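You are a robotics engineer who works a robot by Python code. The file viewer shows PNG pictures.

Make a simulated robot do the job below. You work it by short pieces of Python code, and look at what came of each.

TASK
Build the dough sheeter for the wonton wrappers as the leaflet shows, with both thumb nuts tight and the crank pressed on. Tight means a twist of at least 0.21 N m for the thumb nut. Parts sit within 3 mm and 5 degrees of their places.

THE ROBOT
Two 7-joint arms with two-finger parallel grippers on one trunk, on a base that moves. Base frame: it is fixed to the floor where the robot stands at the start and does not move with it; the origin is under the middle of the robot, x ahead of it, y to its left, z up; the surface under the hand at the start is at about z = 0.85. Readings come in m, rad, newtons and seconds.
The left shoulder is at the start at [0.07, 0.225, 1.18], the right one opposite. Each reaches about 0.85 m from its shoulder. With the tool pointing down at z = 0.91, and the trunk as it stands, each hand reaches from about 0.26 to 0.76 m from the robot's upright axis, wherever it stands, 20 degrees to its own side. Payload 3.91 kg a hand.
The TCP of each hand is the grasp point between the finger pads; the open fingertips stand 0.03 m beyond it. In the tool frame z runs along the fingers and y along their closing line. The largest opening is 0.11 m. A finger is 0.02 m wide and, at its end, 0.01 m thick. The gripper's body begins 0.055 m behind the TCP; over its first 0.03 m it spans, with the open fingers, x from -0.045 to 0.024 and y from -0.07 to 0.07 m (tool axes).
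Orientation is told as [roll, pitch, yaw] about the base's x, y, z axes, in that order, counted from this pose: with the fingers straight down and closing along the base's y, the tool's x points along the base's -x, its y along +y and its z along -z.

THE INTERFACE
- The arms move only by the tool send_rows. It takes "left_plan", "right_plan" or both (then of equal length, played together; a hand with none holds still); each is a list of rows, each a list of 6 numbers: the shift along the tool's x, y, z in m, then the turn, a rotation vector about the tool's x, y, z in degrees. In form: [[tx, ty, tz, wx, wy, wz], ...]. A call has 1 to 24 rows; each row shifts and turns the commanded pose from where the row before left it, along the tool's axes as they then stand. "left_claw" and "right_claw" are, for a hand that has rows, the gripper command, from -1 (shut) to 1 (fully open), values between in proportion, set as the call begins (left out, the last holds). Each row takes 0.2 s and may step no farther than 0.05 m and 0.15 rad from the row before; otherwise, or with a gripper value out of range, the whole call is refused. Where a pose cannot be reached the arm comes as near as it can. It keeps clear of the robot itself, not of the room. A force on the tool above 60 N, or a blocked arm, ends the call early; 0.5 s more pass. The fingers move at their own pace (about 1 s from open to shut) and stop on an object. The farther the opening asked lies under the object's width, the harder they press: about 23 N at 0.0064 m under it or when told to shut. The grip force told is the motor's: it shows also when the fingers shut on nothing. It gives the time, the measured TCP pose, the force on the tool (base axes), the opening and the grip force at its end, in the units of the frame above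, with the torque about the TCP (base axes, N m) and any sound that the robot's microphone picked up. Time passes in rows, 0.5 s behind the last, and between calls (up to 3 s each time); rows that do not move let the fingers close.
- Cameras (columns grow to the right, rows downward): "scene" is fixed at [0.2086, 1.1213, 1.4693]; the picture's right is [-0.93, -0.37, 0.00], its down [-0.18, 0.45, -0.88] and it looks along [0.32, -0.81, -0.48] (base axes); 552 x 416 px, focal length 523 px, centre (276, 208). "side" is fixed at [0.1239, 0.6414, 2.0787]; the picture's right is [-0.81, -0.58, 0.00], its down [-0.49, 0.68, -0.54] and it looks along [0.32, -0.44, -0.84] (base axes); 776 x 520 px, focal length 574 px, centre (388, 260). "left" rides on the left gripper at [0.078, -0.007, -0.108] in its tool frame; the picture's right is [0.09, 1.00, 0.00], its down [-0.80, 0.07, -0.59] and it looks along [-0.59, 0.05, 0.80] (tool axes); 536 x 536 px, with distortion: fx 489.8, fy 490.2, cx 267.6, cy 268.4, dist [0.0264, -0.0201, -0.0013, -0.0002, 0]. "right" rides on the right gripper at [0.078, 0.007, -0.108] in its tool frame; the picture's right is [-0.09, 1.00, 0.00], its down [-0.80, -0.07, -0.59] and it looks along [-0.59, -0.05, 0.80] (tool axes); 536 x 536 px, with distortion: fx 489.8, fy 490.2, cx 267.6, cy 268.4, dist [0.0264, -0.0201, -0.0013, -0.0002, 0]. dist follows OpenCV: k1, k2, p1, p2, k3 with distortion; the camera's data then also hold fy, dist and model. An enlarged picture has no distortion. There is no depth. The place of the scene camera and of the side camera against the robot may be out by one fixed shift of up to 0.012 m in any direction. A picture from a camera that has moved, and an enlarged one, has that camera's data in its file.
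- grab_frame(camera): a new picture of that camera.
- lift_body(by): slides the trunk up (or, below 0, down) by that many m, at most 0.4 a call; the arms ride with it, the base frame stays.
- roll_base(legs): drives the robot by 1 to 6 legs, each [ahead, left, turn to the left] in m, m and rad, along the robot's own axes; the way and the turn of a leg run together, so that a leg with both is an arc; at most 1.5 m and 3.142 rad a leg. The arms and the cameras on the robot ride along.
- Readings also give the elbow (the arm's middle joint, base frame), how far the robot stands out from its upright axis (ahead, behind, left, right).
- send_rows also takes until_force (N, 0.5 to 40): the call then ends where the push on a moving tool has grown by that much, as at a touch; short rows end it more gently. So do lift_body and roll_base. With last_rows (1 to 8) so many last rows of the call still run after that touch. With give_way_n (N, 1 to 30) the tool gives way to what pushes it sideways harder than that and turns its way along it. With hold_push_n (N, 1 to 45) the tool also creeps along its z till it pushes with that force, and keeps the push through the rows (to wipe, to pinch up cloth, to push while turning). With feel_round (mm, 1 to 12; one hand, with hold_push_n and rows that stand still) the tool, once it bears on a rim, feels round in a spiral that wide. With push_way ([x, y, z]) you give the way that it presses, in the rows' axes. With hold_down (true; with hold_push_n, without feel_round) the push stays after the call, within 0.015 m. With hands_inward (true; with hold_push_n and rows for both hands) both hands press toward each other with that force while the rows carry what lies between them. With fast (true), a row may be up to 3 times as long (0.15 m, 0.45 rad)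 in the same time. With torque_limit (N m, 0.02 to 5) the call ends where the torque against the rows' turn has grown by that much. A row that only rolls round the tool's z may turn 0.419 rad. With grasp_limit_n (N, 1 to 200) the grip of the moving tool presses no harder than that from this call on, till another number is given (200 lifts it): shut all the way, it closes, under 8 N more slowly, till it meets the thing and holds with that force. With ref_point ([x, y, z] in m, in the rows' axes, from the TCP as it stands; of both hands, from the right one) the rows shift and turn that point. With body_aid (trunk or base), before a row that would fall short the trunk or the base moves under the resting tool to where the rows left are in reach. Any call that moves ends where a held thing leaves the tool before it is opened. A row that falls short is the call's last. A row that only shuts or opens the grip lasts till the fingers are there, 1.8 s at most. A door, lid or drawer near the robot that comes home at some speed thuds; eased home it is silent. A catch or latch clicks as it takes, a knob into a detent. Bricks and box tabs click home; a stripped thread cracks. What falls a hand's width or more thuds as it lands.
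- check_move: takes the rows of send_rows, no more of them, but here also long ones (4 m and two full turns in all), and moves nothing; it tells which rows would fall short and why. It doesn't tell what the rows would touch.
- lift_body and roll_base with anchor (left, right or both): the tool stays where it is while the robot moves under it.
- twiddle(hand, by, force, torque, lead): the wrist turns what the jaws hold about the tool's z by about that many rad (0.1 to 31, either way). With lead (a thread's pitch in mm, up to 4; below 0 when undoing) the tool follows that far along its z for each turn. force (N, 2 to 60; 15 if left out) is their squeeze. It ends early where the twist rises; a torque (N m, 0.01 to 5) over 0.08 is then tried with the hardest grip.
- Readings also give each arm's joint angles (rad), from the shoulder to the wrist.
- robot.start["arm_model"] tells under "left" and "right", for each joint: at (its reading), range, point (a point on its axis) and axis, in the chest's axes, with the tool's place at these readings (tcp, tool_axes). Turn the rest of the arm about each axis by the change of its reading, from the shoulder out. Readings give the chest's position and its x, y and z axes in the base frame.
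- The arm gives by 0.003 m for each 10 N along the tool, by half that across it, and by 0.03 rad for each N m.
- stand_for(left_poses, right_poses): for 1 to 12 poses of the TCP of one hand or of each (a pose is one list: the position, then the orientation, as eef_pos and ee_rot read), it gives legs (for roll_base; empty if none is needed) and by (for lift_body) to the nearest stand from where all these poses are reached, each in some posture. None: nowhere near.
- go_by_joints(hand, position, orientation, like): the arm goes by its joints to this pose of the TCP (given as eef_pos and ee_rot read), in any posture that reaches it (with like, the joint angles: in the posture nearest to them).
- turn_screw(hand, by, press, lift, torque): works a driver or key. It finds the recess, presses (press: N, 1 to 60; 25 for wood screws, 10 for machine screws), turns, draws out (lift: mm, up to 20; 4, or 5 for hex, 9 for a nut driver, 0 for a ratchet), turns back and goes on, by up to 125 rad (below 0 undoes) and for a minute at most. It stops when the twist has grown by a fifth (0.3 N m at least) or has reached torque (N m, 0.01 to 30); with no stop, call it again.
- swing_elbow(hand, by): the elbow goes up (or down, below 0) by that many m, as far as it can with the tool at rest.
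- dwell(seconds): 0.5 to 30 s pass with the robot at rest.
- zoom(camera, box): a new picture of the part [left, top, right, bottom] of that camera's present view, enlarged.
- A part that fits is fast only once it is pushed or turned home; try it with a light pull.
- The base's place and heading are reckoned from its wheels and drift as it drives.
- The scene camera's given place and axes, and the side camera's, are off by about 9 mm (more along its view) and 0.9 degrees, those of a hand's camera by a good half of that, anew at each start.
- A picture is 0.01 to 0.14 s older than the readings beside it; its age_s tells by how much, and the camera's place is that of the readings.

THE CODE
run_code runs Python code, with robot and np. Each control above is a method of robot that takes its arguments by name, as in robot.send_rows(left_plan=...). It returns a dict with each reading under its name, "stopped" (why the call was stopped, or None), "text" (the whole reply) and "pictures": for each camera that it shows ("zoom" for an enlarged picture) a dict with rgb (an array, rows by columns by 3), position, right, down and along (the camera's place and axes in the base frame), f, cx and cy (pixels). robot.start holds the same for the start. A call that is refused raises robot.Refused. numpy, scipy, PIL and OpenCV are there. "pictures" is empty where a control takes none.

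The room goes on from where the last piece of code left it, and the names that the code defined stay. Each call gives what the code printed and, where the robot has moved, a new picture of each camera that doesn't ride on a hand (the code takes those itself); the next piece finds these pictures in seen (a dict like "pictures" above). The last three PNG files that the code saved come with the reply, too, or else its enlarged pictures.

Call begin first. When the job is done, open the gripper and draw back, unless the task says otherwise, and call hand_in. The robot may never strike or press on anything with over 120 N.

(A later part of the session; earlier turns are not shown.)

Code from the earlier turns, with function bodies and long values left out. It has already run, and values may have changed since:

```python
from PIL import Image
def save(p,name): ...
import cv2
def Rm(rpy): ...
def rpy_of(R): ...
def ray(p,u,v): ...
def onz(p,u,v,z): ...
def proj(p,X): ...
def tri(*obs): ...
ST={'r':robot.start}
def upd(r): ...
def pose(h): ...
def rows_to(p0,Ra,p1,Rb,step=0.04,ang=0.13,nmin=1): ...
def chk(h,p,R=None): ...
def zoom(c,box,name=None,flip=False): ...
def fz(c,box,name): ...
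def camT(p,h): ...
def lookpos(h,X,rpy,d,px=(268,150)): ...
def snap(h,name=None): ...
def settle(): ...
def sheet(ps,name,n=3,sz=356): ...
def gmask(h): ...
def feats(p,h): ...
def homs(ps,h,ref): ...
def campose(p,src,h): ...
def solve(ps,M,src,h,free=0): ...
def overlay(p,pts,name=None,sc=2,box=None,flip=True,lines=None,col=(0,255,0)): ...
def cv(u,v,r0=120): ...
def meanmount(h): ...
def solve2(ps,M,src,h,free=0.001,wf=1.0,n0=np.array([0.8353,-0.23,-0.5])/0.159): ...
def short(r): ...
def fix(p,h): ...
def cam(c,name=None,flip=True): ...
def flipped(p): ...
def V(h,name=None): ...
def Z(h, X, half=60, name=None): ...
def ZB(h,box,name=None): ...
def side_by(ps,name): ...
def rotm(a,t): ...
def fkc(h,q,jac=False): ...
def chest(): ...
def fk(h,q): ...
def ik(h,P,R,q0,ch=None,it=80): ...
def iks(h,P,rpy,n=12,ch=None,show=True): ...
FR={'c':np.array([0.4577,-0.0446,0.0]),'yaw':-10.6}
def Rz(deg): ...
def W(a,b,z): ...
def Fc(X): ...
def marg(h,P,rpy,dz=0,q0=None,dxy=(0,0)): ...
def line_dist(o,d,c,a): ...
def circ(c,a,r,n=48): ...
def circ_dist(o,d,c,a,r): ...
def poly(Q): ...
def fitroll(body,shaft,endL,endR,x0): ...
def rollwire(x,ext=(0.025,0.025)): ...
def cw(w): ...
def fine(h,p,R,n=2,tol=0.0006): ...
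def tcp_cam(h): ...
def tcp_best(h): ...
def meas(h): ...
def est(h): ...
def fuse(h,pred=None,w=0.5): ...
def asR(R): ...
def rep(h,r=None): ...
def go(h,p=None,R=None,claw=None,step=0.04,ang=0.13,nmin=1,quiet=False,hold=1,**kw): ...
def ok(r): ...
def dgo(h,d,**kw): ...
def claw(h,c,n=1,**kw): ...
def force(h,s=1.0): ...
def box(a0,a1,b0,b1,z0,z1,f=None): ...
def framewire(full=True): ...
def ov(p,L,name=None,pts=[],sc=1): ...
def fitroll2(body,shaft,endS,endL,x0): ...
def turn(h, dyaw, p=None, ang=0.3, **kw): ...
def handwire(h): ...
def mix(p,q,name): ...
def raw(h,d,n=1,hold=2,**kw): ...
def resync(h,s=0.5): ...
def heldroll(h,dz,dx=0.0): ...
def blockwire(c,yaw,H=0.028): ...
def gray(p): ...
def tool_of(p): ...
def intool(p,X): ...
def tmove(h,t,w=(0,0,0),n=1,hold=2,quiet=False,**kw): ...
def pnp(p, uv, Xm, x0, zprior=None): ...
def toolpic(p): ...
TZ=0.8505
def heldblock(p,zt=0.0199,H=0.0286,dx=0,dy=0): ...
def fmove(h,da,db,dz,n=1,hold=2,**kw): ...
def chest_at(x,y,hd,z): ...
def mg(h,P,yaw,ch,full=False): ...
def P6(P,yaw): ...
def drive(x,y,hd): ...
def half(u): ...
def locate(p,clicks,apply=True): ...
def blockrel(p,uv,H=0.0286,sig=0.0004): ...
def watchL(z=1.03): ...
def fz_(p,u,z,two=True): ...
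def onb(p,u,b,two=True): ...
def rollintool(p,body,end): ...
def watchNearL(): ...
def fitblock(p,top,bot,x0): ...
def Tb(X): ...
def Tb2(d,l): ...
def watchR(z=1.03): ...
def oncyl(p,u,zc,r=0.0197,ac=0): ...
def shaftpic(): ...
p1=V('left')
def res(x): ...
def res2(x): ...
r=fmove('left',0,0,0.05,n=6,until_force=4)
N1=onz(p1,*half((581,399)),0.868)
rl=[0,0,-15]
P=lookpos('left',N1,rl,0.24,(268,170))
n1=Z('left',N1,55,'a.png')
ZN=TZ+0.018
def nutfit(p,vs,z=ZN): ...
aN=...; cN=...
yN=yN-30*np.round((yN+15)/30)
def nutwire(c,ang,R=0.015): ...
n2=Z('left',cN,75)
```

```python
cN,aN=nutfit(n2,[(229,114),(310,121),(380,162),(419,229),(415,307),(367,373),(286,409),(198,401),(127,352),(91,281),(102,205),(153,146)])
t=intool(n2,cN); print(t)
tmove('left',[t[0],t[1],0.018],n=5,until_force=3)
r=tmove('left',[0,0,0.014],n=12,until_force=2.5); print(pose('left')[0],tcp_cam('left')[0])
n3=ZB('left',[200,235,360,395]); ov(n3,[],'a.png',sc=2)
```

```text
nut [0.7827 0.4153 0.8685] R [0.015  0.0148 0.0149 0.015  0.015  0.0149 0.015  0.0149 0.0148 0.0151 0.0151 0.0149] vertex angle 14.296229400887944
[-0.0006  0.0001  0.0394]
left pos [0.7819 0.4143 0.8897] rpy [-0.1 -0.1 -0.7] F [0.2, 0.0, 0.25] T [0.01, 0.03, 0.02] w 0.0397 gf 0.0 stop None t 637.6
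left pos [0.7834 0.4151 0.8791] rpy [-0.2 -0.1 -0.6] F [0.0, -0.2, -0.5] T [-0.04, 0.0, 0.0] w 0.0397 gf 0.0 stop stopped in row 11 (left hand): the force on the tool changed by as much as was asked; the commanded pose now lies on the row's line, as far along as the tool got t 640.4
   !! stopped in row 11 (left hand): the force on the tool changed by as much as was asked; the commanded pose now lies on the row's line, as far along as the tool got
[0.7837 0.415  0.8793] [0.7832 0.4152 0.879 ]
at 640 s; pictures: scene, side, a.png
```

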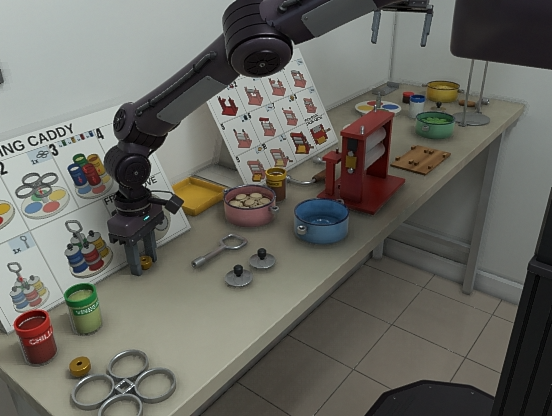

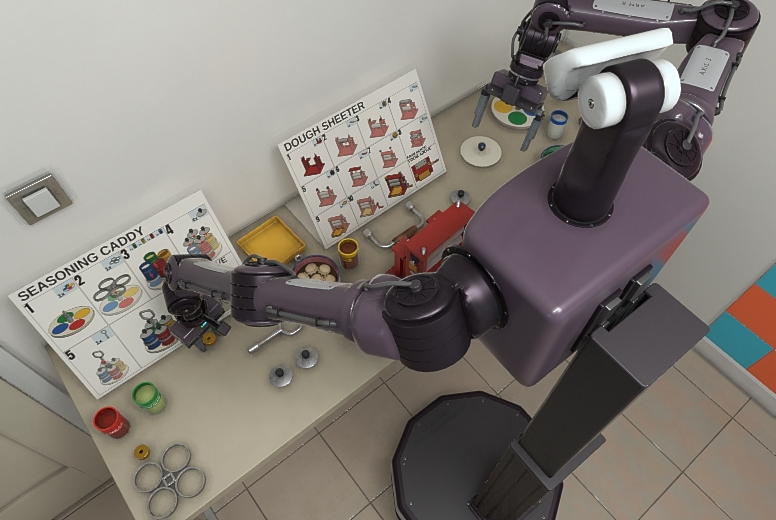

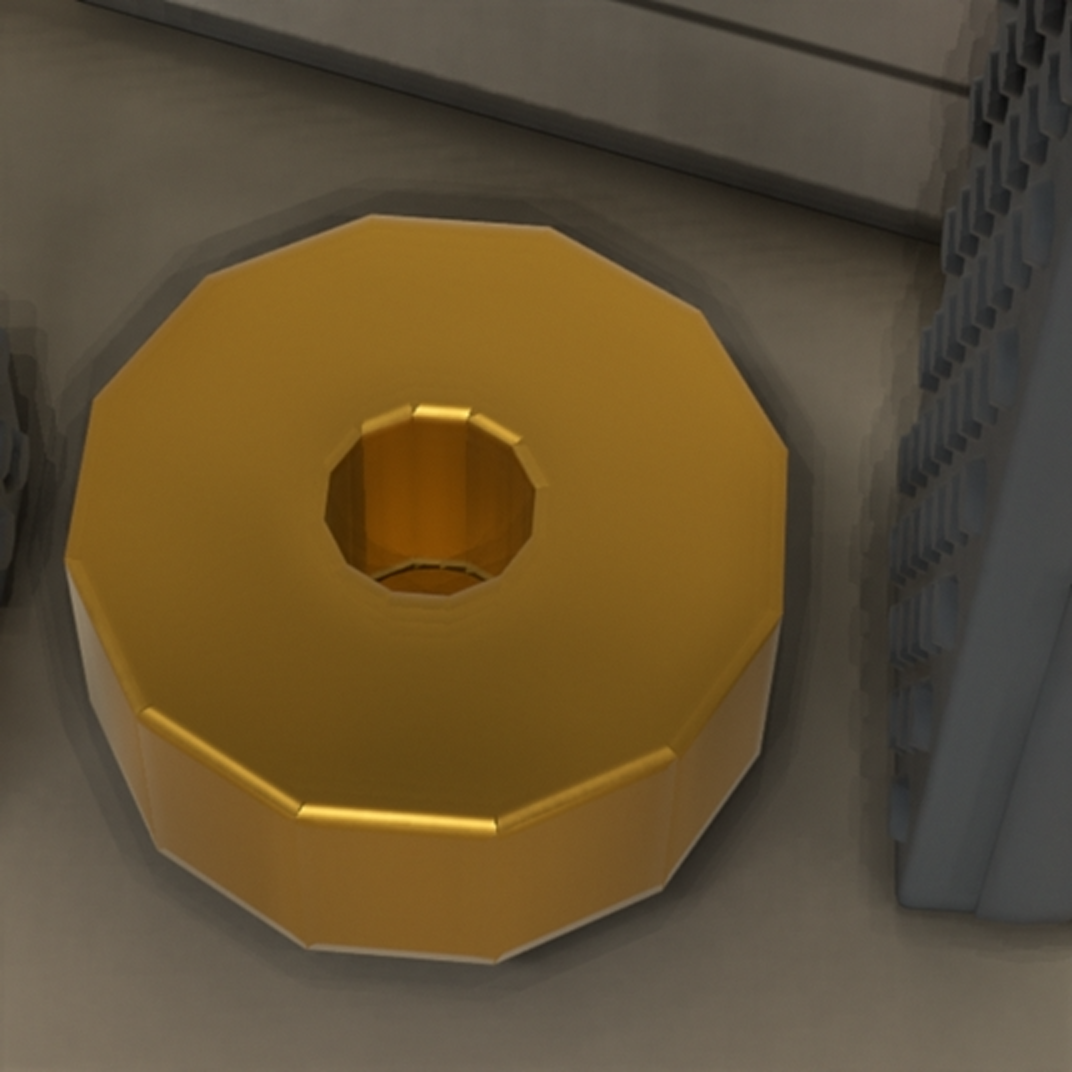

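```python
def nutintool(p,vs,R=0.015,two=True):
    t=toolpic(p); vs=[half(u) if two else u for u in vs]
    out=[]
    for z in (0.010,0.020):
        Q=np.array([onz(t,*u,z) for u in vs]); A_=np.c_[2*Q[:,:2],np.ones(len(Q))]; s=np.linalg.lstsq(A_,(Q[:,:2]**2).sum(1),rcond=None)[0]
        out.append(np.r_[s[:2],z,np.sqrt(s[2]+s[0]**2+s[1]**2)])
    a,b=out; k=(R-a[3])/(b[3]-a[3]); c=a+k*(b-a); print('in tool',c,'per mm z',(b-a)/10*1000); return c[:3]
vs=[(372,214),(548,227),(699,310),(788,449),(782,620),(676,758),(497,830),(298,815),(138,712),(65,558),(93,401),(206,277)]
c=nutintool(n3,vs)
t3=toolpic(n3); top=onz(t3,*half((497,830)),c[2]); o,d=ray(t3,*half((496,964))); print('knurl height',(o+d*(top[0]-o[0])/d[0])[2]-c[2])
```

```text
in tool [0.0016 0.0002 0.0116 0.015 ] per mm z [-0.6164  0.0573  1.      0.1306]
knurl height 0.012337521897962118
at 640 s; pictures: none, as the robot has not moved
```

```python
tmove('left',[0.0,0,-0.004],n=2,quiet=True); tmove('left',[0.0016,0.0002,0])
claw('left',-1,1,grasp_limit_n=18)
tmove('left',[0,0,-0.03],n=5)
n4=ZB('left',[190,250,350,410]); ov(n4,[],'a.png',sc=2)
```

```text
left pos [0.7813 0.4156 0.8835] rpy [-0.1 -0.1 -0.6] F [0.03, 0.29, 0.25] T [-0.03, -0.01, 0.01] w 0.0397 gf 0.2 stop None t 641.9
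left pos [0.7808 0.4156 0.8831] rpy [-0.1 -0.  -0.6] F [0.0, 0.11, 0.04] T [0.0, 0.0, 0.0] w 0.0287 gf 18.6 stop None t 643.5
left pos [0.7802 0.4159 0.9136] rpy [-0.1  0.  -0.6] F [0.1, -0.03, -0.79] T [-0.01, 0.03, 0.0] w 0.0287 gf 17.9 stop None t 645.5
at 646 s; pictures: scene, side, a.png
```

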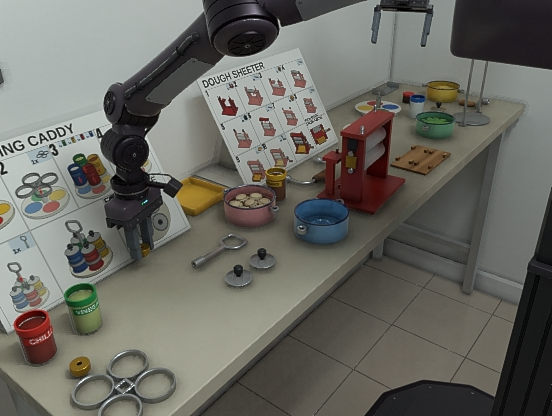

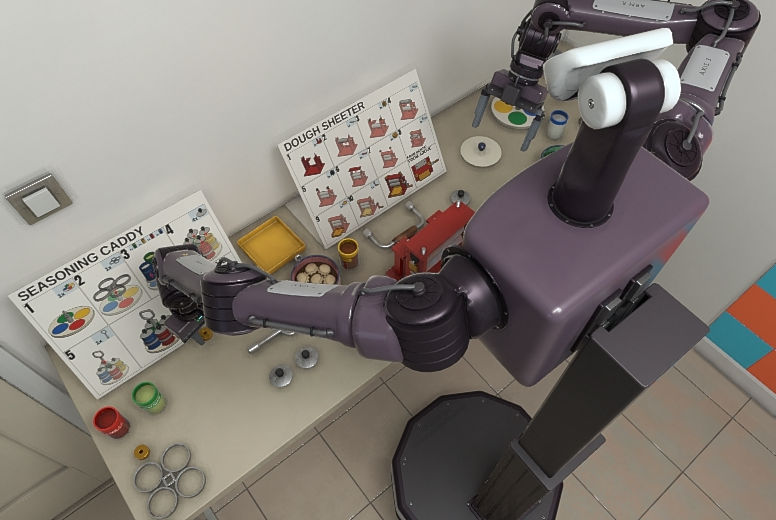

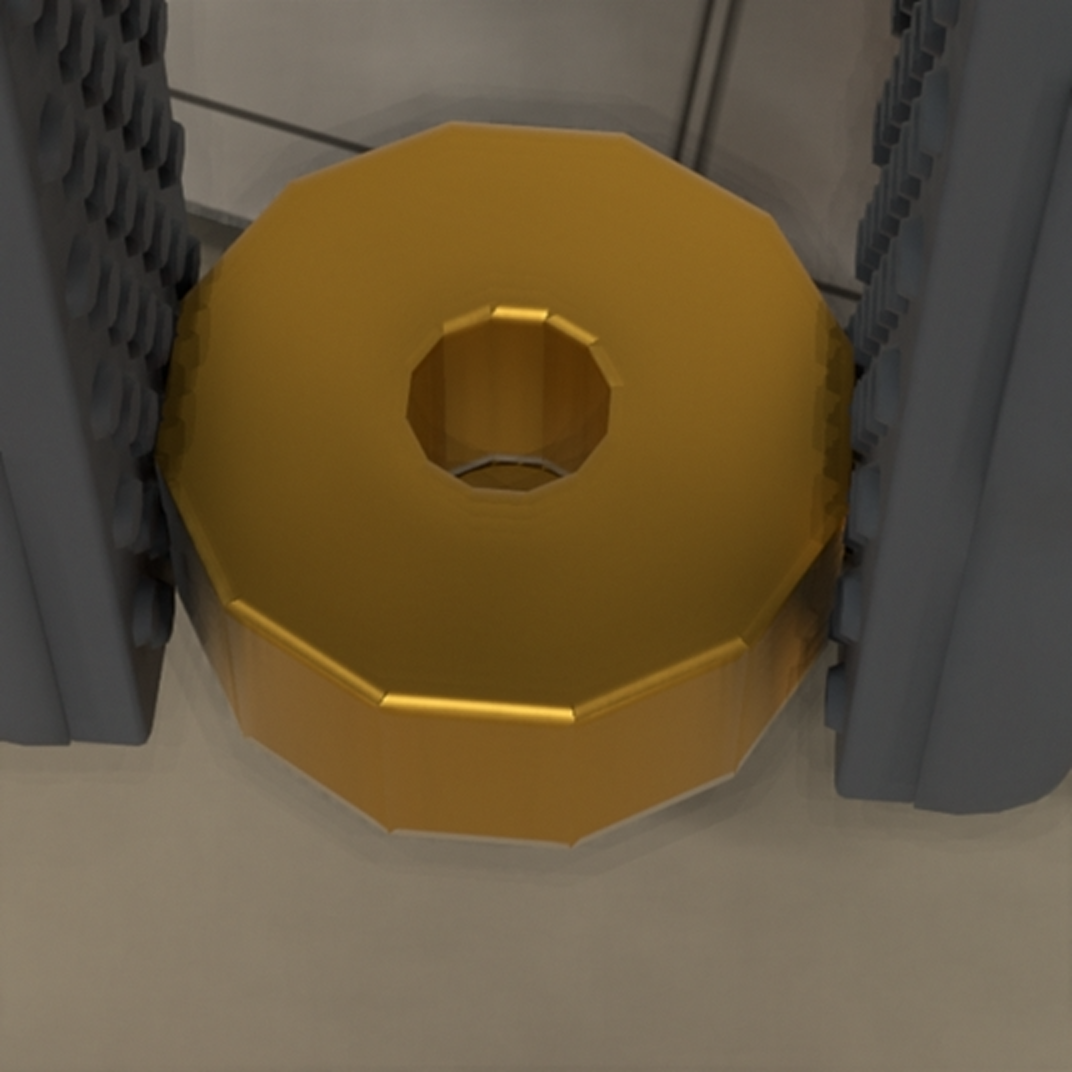

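```python
NIT=nutintool(n4,[(452,121),(623,133),(769,216),(748,648),(574,718),(382,703),(230,604),(291,184),(154,454)])
go('left',[0.74,0.40,1.05],[0,0,-5],step=0.015)
turn('left',-100,[0.58,0.24,1.14],step=0.02,ang=0.1)
FR['yaw']=-10.6; FR['c']=np.array([0.4543,-0.0525,0]); RK=[0,0,FR['yaw']+180]
SL=W(-0.0179,0.0763,0)
rr=[0,-32,FR['yaw']+90]; P=lookpos('right',SL+[0,0,1.055],rr,0.38,(268,200)); print(Fc(P),marg('right',P,rr)); go('right',P,rr,step=0.02)
go('left',SL+[0,0,1.14],RK,step=0.015,ang=0.08); go('left',SL+[0,0,1.122],RK,step=0.005)
n5=ZB('left',[190,290,380,480]); ov(n5,framewire(False),'a.png',sc=2)
```

```text
in tool [-0.0009 -0.      0.0155  0.015 ] per mm z [-0.6171  0.0531  1.      0.1263]
left pos [0.7396 0.3997 1.05  ] rpy [ 0.1  0.1 -4.9] F [0.8, 0.6, -0.5] T [-0.01, 0.0, 0.02] w 0.0287 gf 18.0 stop None t 648.5
left pos [0.5797 0.2397 1.1393] rpy [   0.2    0.3 -104.9] F [0.9, -0.4, -0.8] T [0.04, -0.03, 0.04] w 0.0287 gf 18.1 stop None t 653.3
[-0.0265 -0.1305  1.1923] 0.28
right pos [ 0.4047 -0.1748  1.1924] rpy [ -0.1 -32.   79.4] F [0.2, -0.1, 0.2] T [0.02, -0.01, -0.05] w 0.1099 gf 0.0 stop None t 654.9
left pos [0.4496 0.026  1.1397] rpy [ -0.    0.1 169.3] F [-0.2, -0.2, -1.6] T [0.02, 0.0, -0.02] w 0.0287 gf 17.8 stop None t 659.2
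left pos [0.4506 0.0253 1.1223] rpy [ -0.1   0.1 169.3] F [-0.3, -0.7, -0.9] T [-0.02, -0.02, 0.02] w 0.0287 gf 18.0 stop None t 660.4
at 660 s; pictures: scene, side, a.png
```

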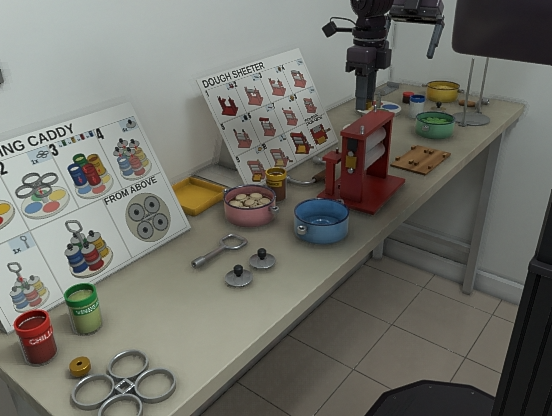

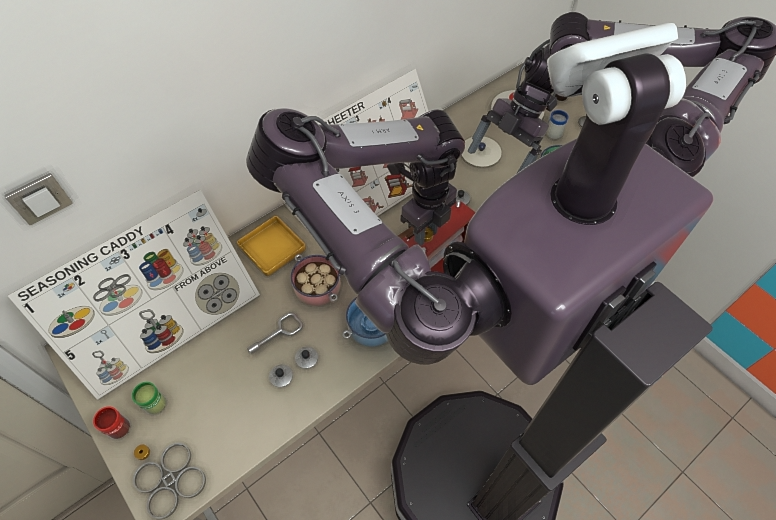

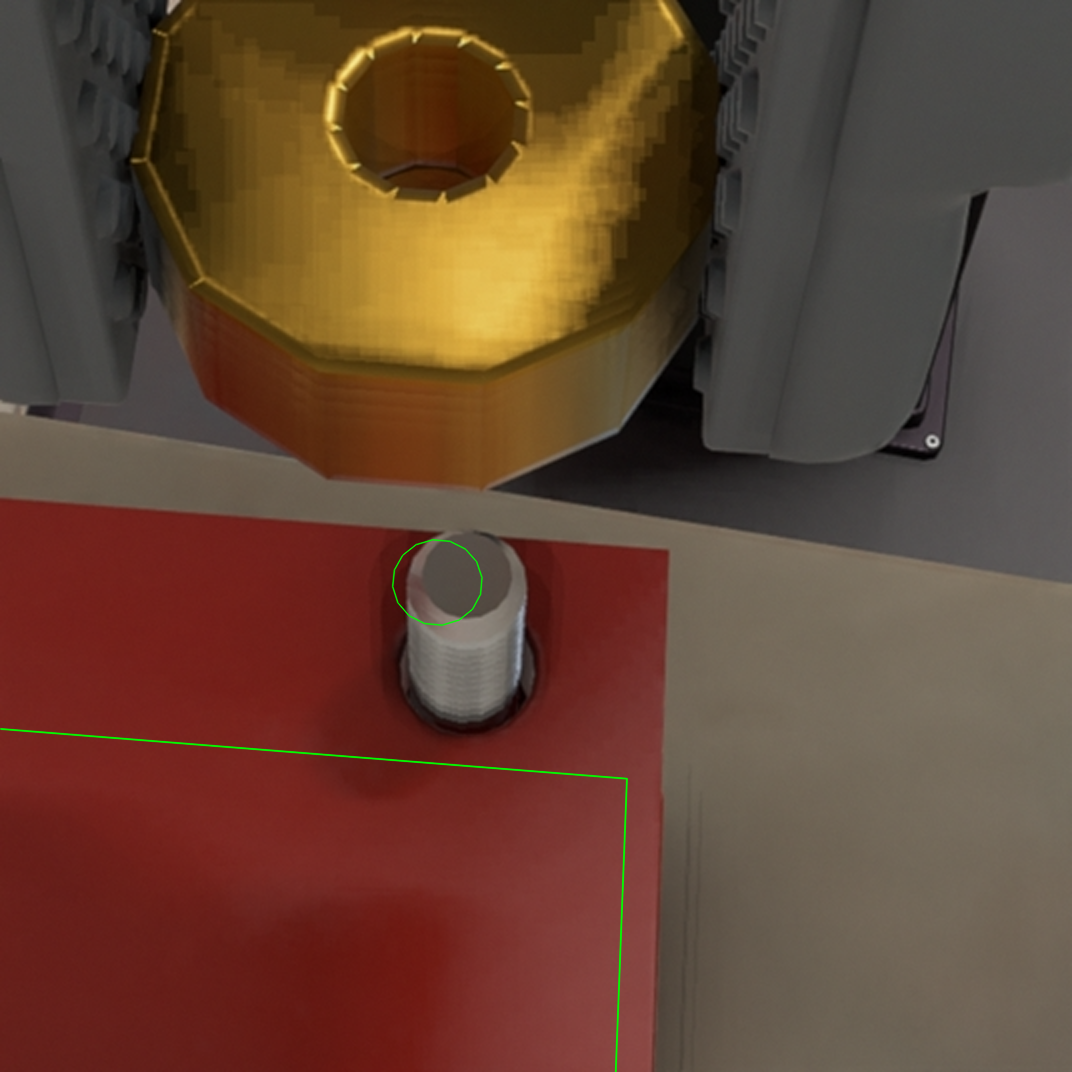

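```python
t=intool(n5,onz(n5,*half((466,574)),1.0515)); print(t)
tmove('left',[t[0]-NIT[0],t[1]-NIT[1],t[2]-0.034-0.004],n=6,until_force=2.5)
def pair(h,X,sbox,name='a.png',hw=36):
    p=Z(h,X,hw); q=zoom('scene',sbox)
    a=cv2.resize(np.asarray(p['rgb']).astype(np.uint8),(832,832),interpolation=cv2.INTER_CUBIC); b=cv2.resize(np.asarray(q['rgb']).astype(np.uint8),None,fx=2,fy=2,interpolation=cv2.INTER_CUBIC)[:,250:850]
    Image.fromarray(np.hstack([a,b])).save(name); return p,q
n6,n7=pair('right',SL+[0,0,1.055],[342,108,382,138])
```

```text
[-0.0001 -0.0024  0.0716]
left pos [0.4519 0.0272 1.0887] rpy [ -0.1   0.1 169.3] F [-0.1, 0.32, -0.28] T [0.01, 0.01, 0.03] w 0.0287 gf 17.8 stop None t 662.3
at 662 s; pictures: scene, side, a.png
```

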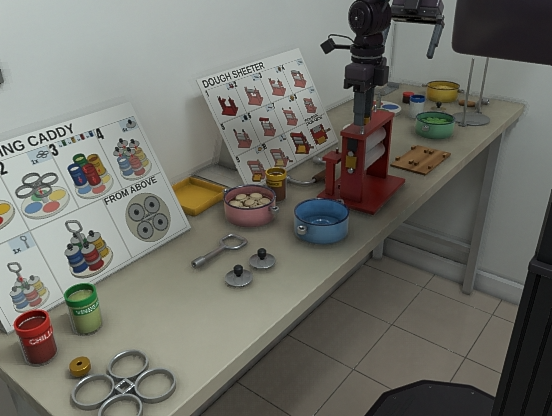

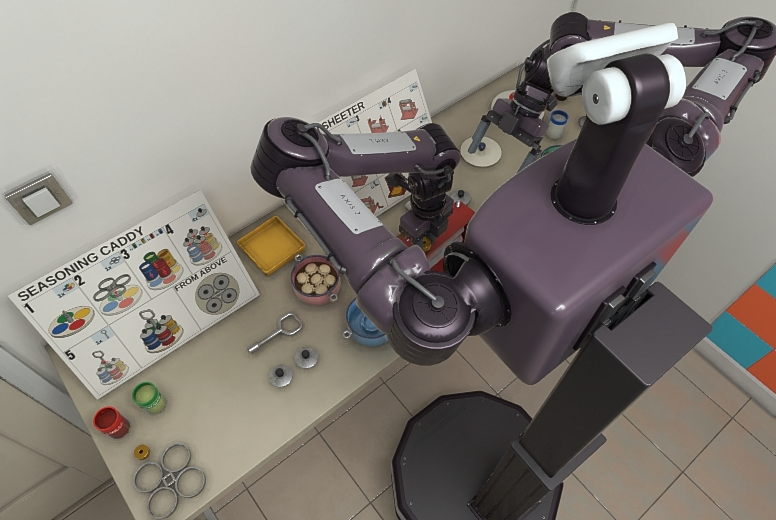

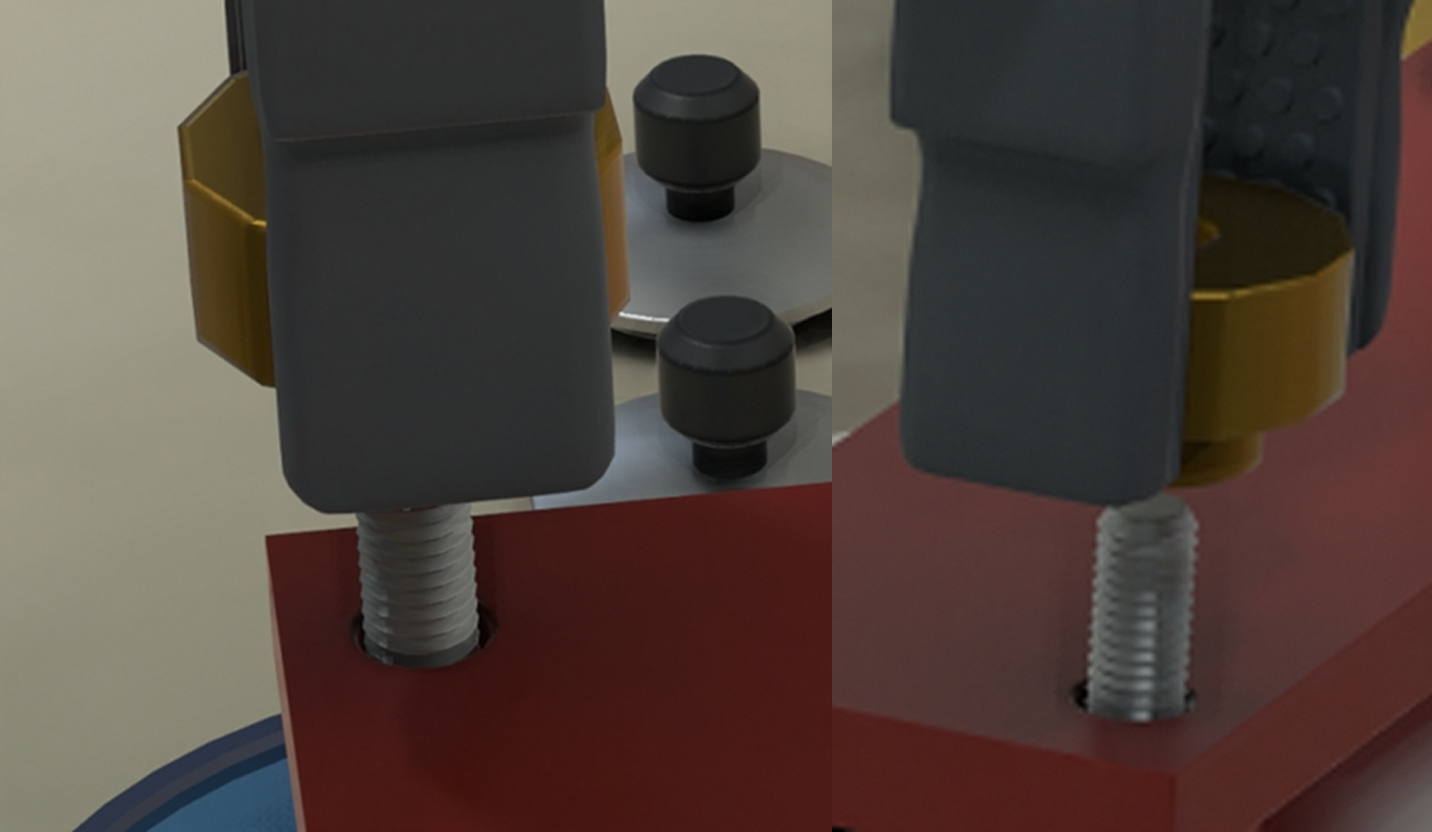

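```python
fmove('left',-0.0008,-0.0005,0)
r=fmove('left',0,0,-0.012,n=16,until_force=2.5)
force('left')
n6,n7=pair('right',SL+[0,0,1.055],[342,108,382,138]); n8=ZB('left',[190,250,350,410],'b.png')
```

```text
left pos [0.4504 0.0271 1.0883] rpy [ -0.1   0.2 169.2] F [-0.08, 0.18, -0.26] T [0.0, -0.05, -0.03] w 0.0287 gf 18.0 stop None t 663.0
left pos [0.4503 0.0272 1.0839] rpy [ -0.1   0.2 169.3] F [1.4, 0.0, -0.1] T [-0.05, -0.02, 0.01] w 0.0287 gf 17.4 stop stopped in row 11 (left hand): the force on the tool changed by as much as was asked; the commanded pose now lies on the row's line, as far along as the tool got t 665.7
   !! stopped in row 11 (left hand): the force on the tool changed by as much as was asked; the commanded pose now lies on the row's line, as far along as the tool got
left mean F [1.32, -0.07, -0.02] T [-0.02, -0.08, -0.02] w 0.0287
at 667 s; pictures: scene, side, a.png, b.png
```

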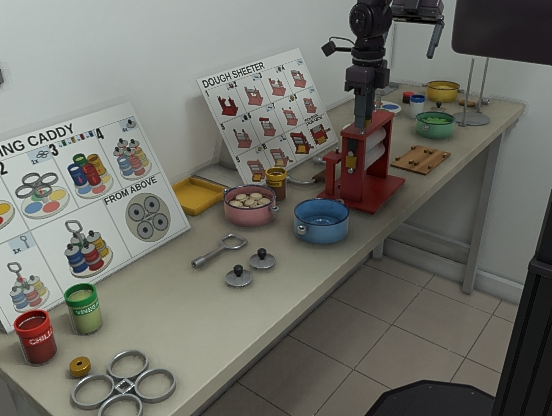

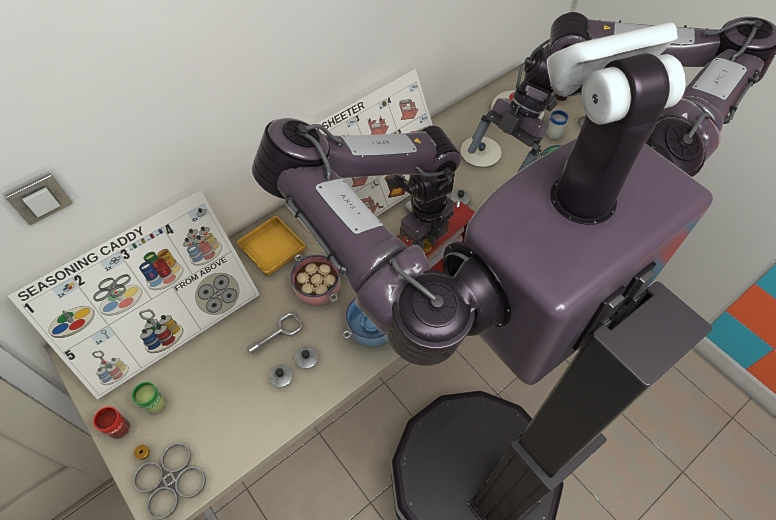

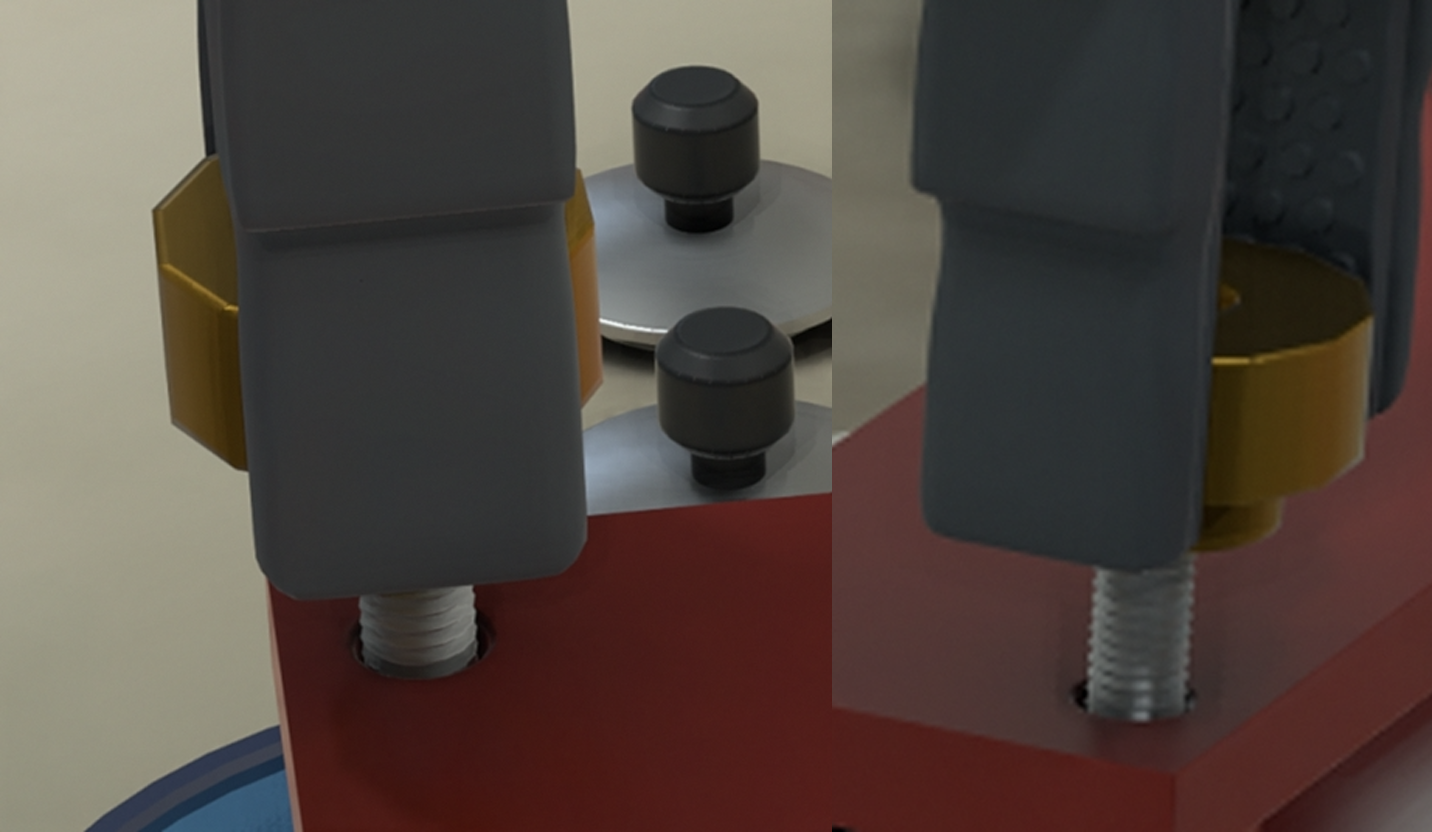

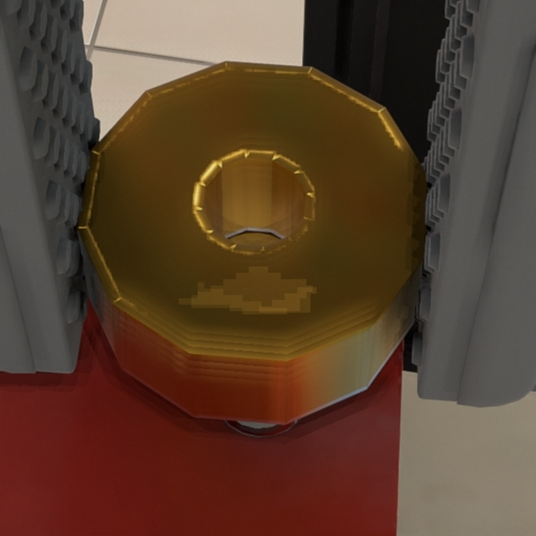

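```python
fmove('left',0.0011,0.0,0.0,hold=3)
r=fmove('left',0,0,-0.008,n=14,until_force=3)
force('left')
n6,n7=pair('right',SL+[0,0,1.055],[342,108,382,138])
```

```text
left pos [0.4508 0.0271 1.0839] rpy [ -0.1   0.3 169.3] F [1.83, 0.05, 0.33] T [0.02, -0.1, -0.04] w 0.0287 gf 17.7 stop None t 667.6
left pos [0.4505 0.0269 1.0832] rpy [ -0.1   0.2 169.2] F [-0.1, 0.5, -0.6] T [-0.02, 0.01, 0.02] w 0.0287 gf 17.9 stop stopped in row 5 (left hand): the force on the tool changed by as much as was asked; the commanded pose now lies on the row's line, as far along as the tool got t 669.1
   !! stopped in row 5 (left hand): the force on the tool changed by as much as was asked; the commanded pose now lies on the row's line, as far along as the tool got
left mean F [0.23, 0.41, -0.39] T [0.0, 0.0, 0.05] w 0.0287
at 670 s; pictures: scene, side, a.png
```

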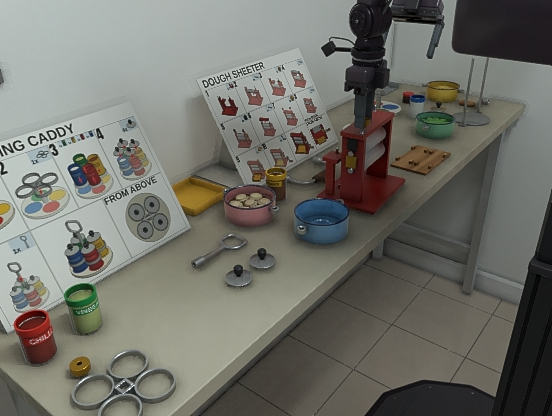

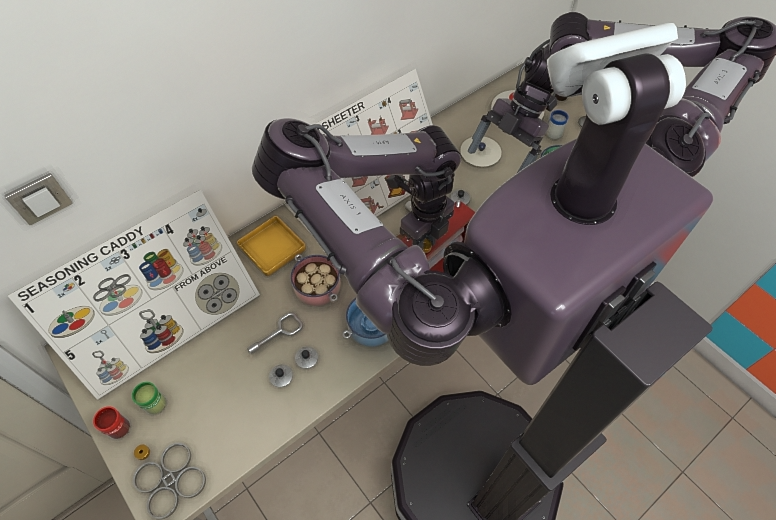

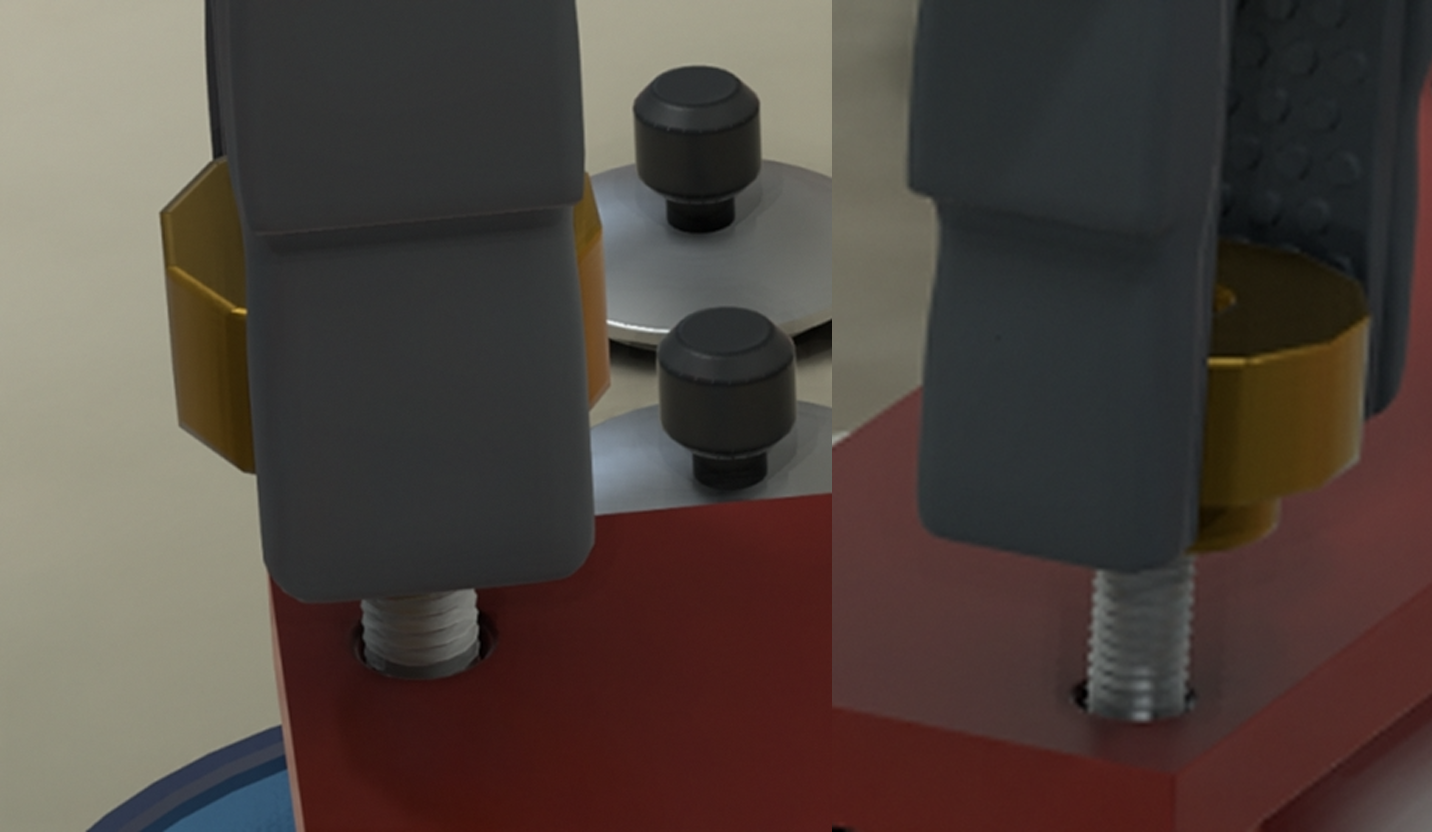

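```python
def FF(h): 
    r=ST['r']; return (Rz(FR['yaw']).T@np.array(r.get(h+'_mean force',r[h+'_force']))).round(2)
fmove('left',0,0,-0.0007,hold=4,quiet=True); print('0',FF('left'))
for da,db in [(0.0015,0),(-0.003,0),(0.0015,0),(0,0.0015),(0,-0.003),(0,0.0015)]:
    fmove('left',da,db,0,n=2,hold=5,quiet=True); print(da,db,FF('left'),est('left')[0])
```

```text
0 [ 0.63 -0.41 -0.16]
0.0015 0 [-0.63 -0.36 -1.  ] [0.4527 0.0267 1.0821]
-0.003 0 [ 2.9   1.45 -1.31] [0.4506 0.027  1.0816]
0.0015 0 [ 2.54  0.6  -1.04] [0.4517 0.0272 1.0817]
0 0.0015 [ 0.61  0.   -0.8 ] [0.4517 0.028  1.0819]
0 -0.003 [ 1.47  3.85 -0.43] [0.4515 0.0256 1.0822]
0 0.0015 [ 1.35  1.97 -0.66] [0.4514 0.0269 1.0821]
at 680 s; pictures: scene, side
```

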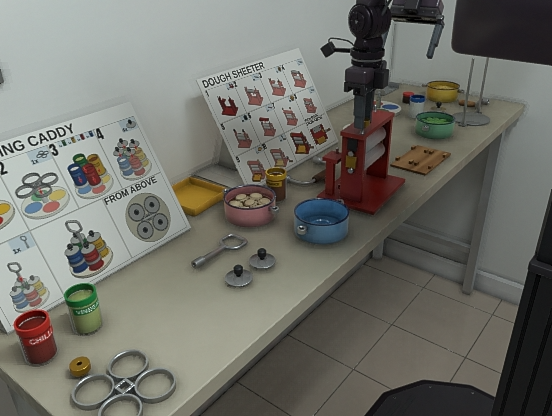

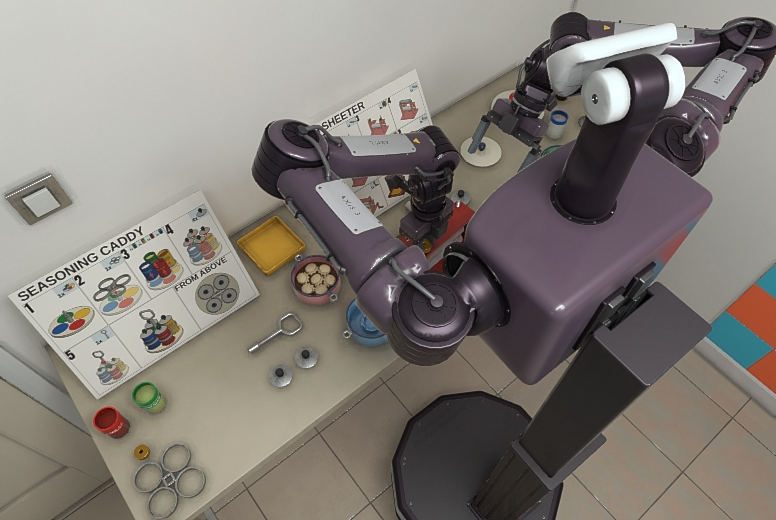

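```python
fmove('left',0.0010,0.0011,0,hold=5,quiet=True); print(FF('left'))
r=fmove('left',0,0,-0.010,n=14,until_force=4)
force('left')
n6,n7=pair('right',SL+[0,0,1.055],[342,108,382,138])
```

```text
[-0.01 -0.29 -0.76]
left pos [0.4516 0.0273 1.0738] rpy [ -0.   -0.1 169.3] F [-2.2, -0.6, -0.2] T [-0.02, -0.02, -0.03] w 0.0287 gf 18.3 stop stopped in row 14 (left hand): the force on the tool changed by as much as was asked; the commanded pose now lies on the row's line, as far along as the tool got t 684.8
   !! stopped in row 14 (left hand): the force on the tool changed by as much as was asked; the commanded pose now lies on the row's line, as far along as the tool got
left mean F [-1.7, 0.29, -0.71] T [0.01, 0.01, 0.02] w 0.0287
at 686 s; pictures: scene, side, a.png
```

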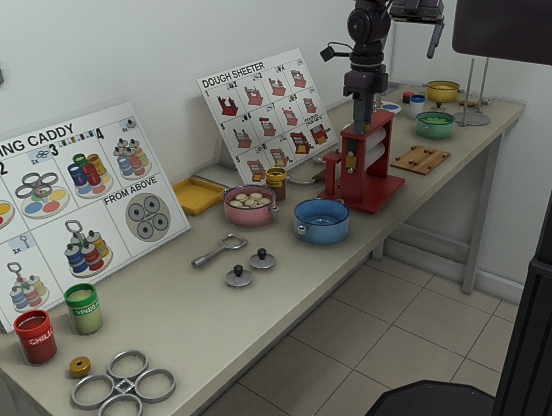

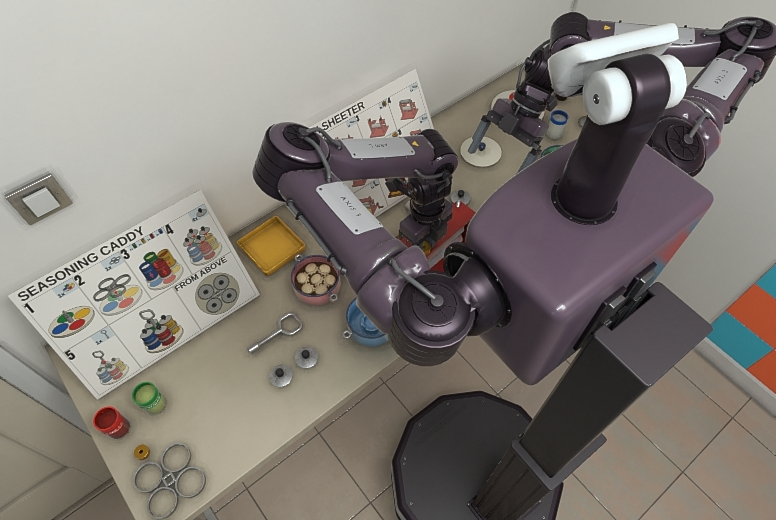

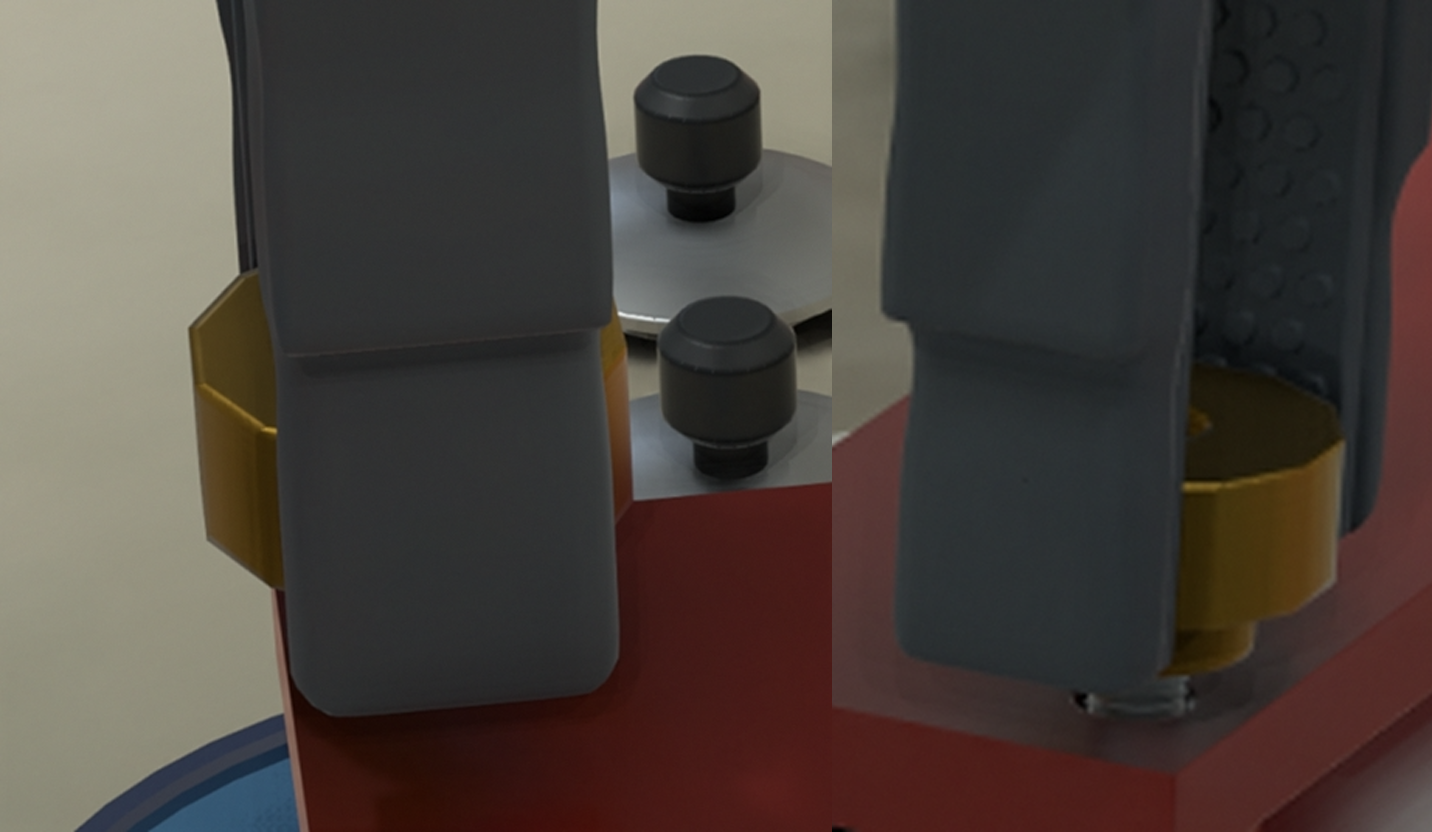

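```python
fmove('left',-0.0007,0,0,hold=4,quiet=True); print(FF('left'))
for i in range(4):
    fmove('left',0,0,-0.0008,hold=4,quiet=True); print(FF('left'),est('left')[0])
    if FF('left')[2]>3: break
n6,n7=pair('right',SL+[0,0,1.055],[342,108,382,138])
```

```text
[ 1.2  -0.1  -1.36]
[2.75 0.41 1.5 ] [0.4514 0.0273 1.0734]
[2.08 1.14 3.98] [0.4515 0.0273 1.0732]
at 689 s; pictures: scene, side, a.png
```

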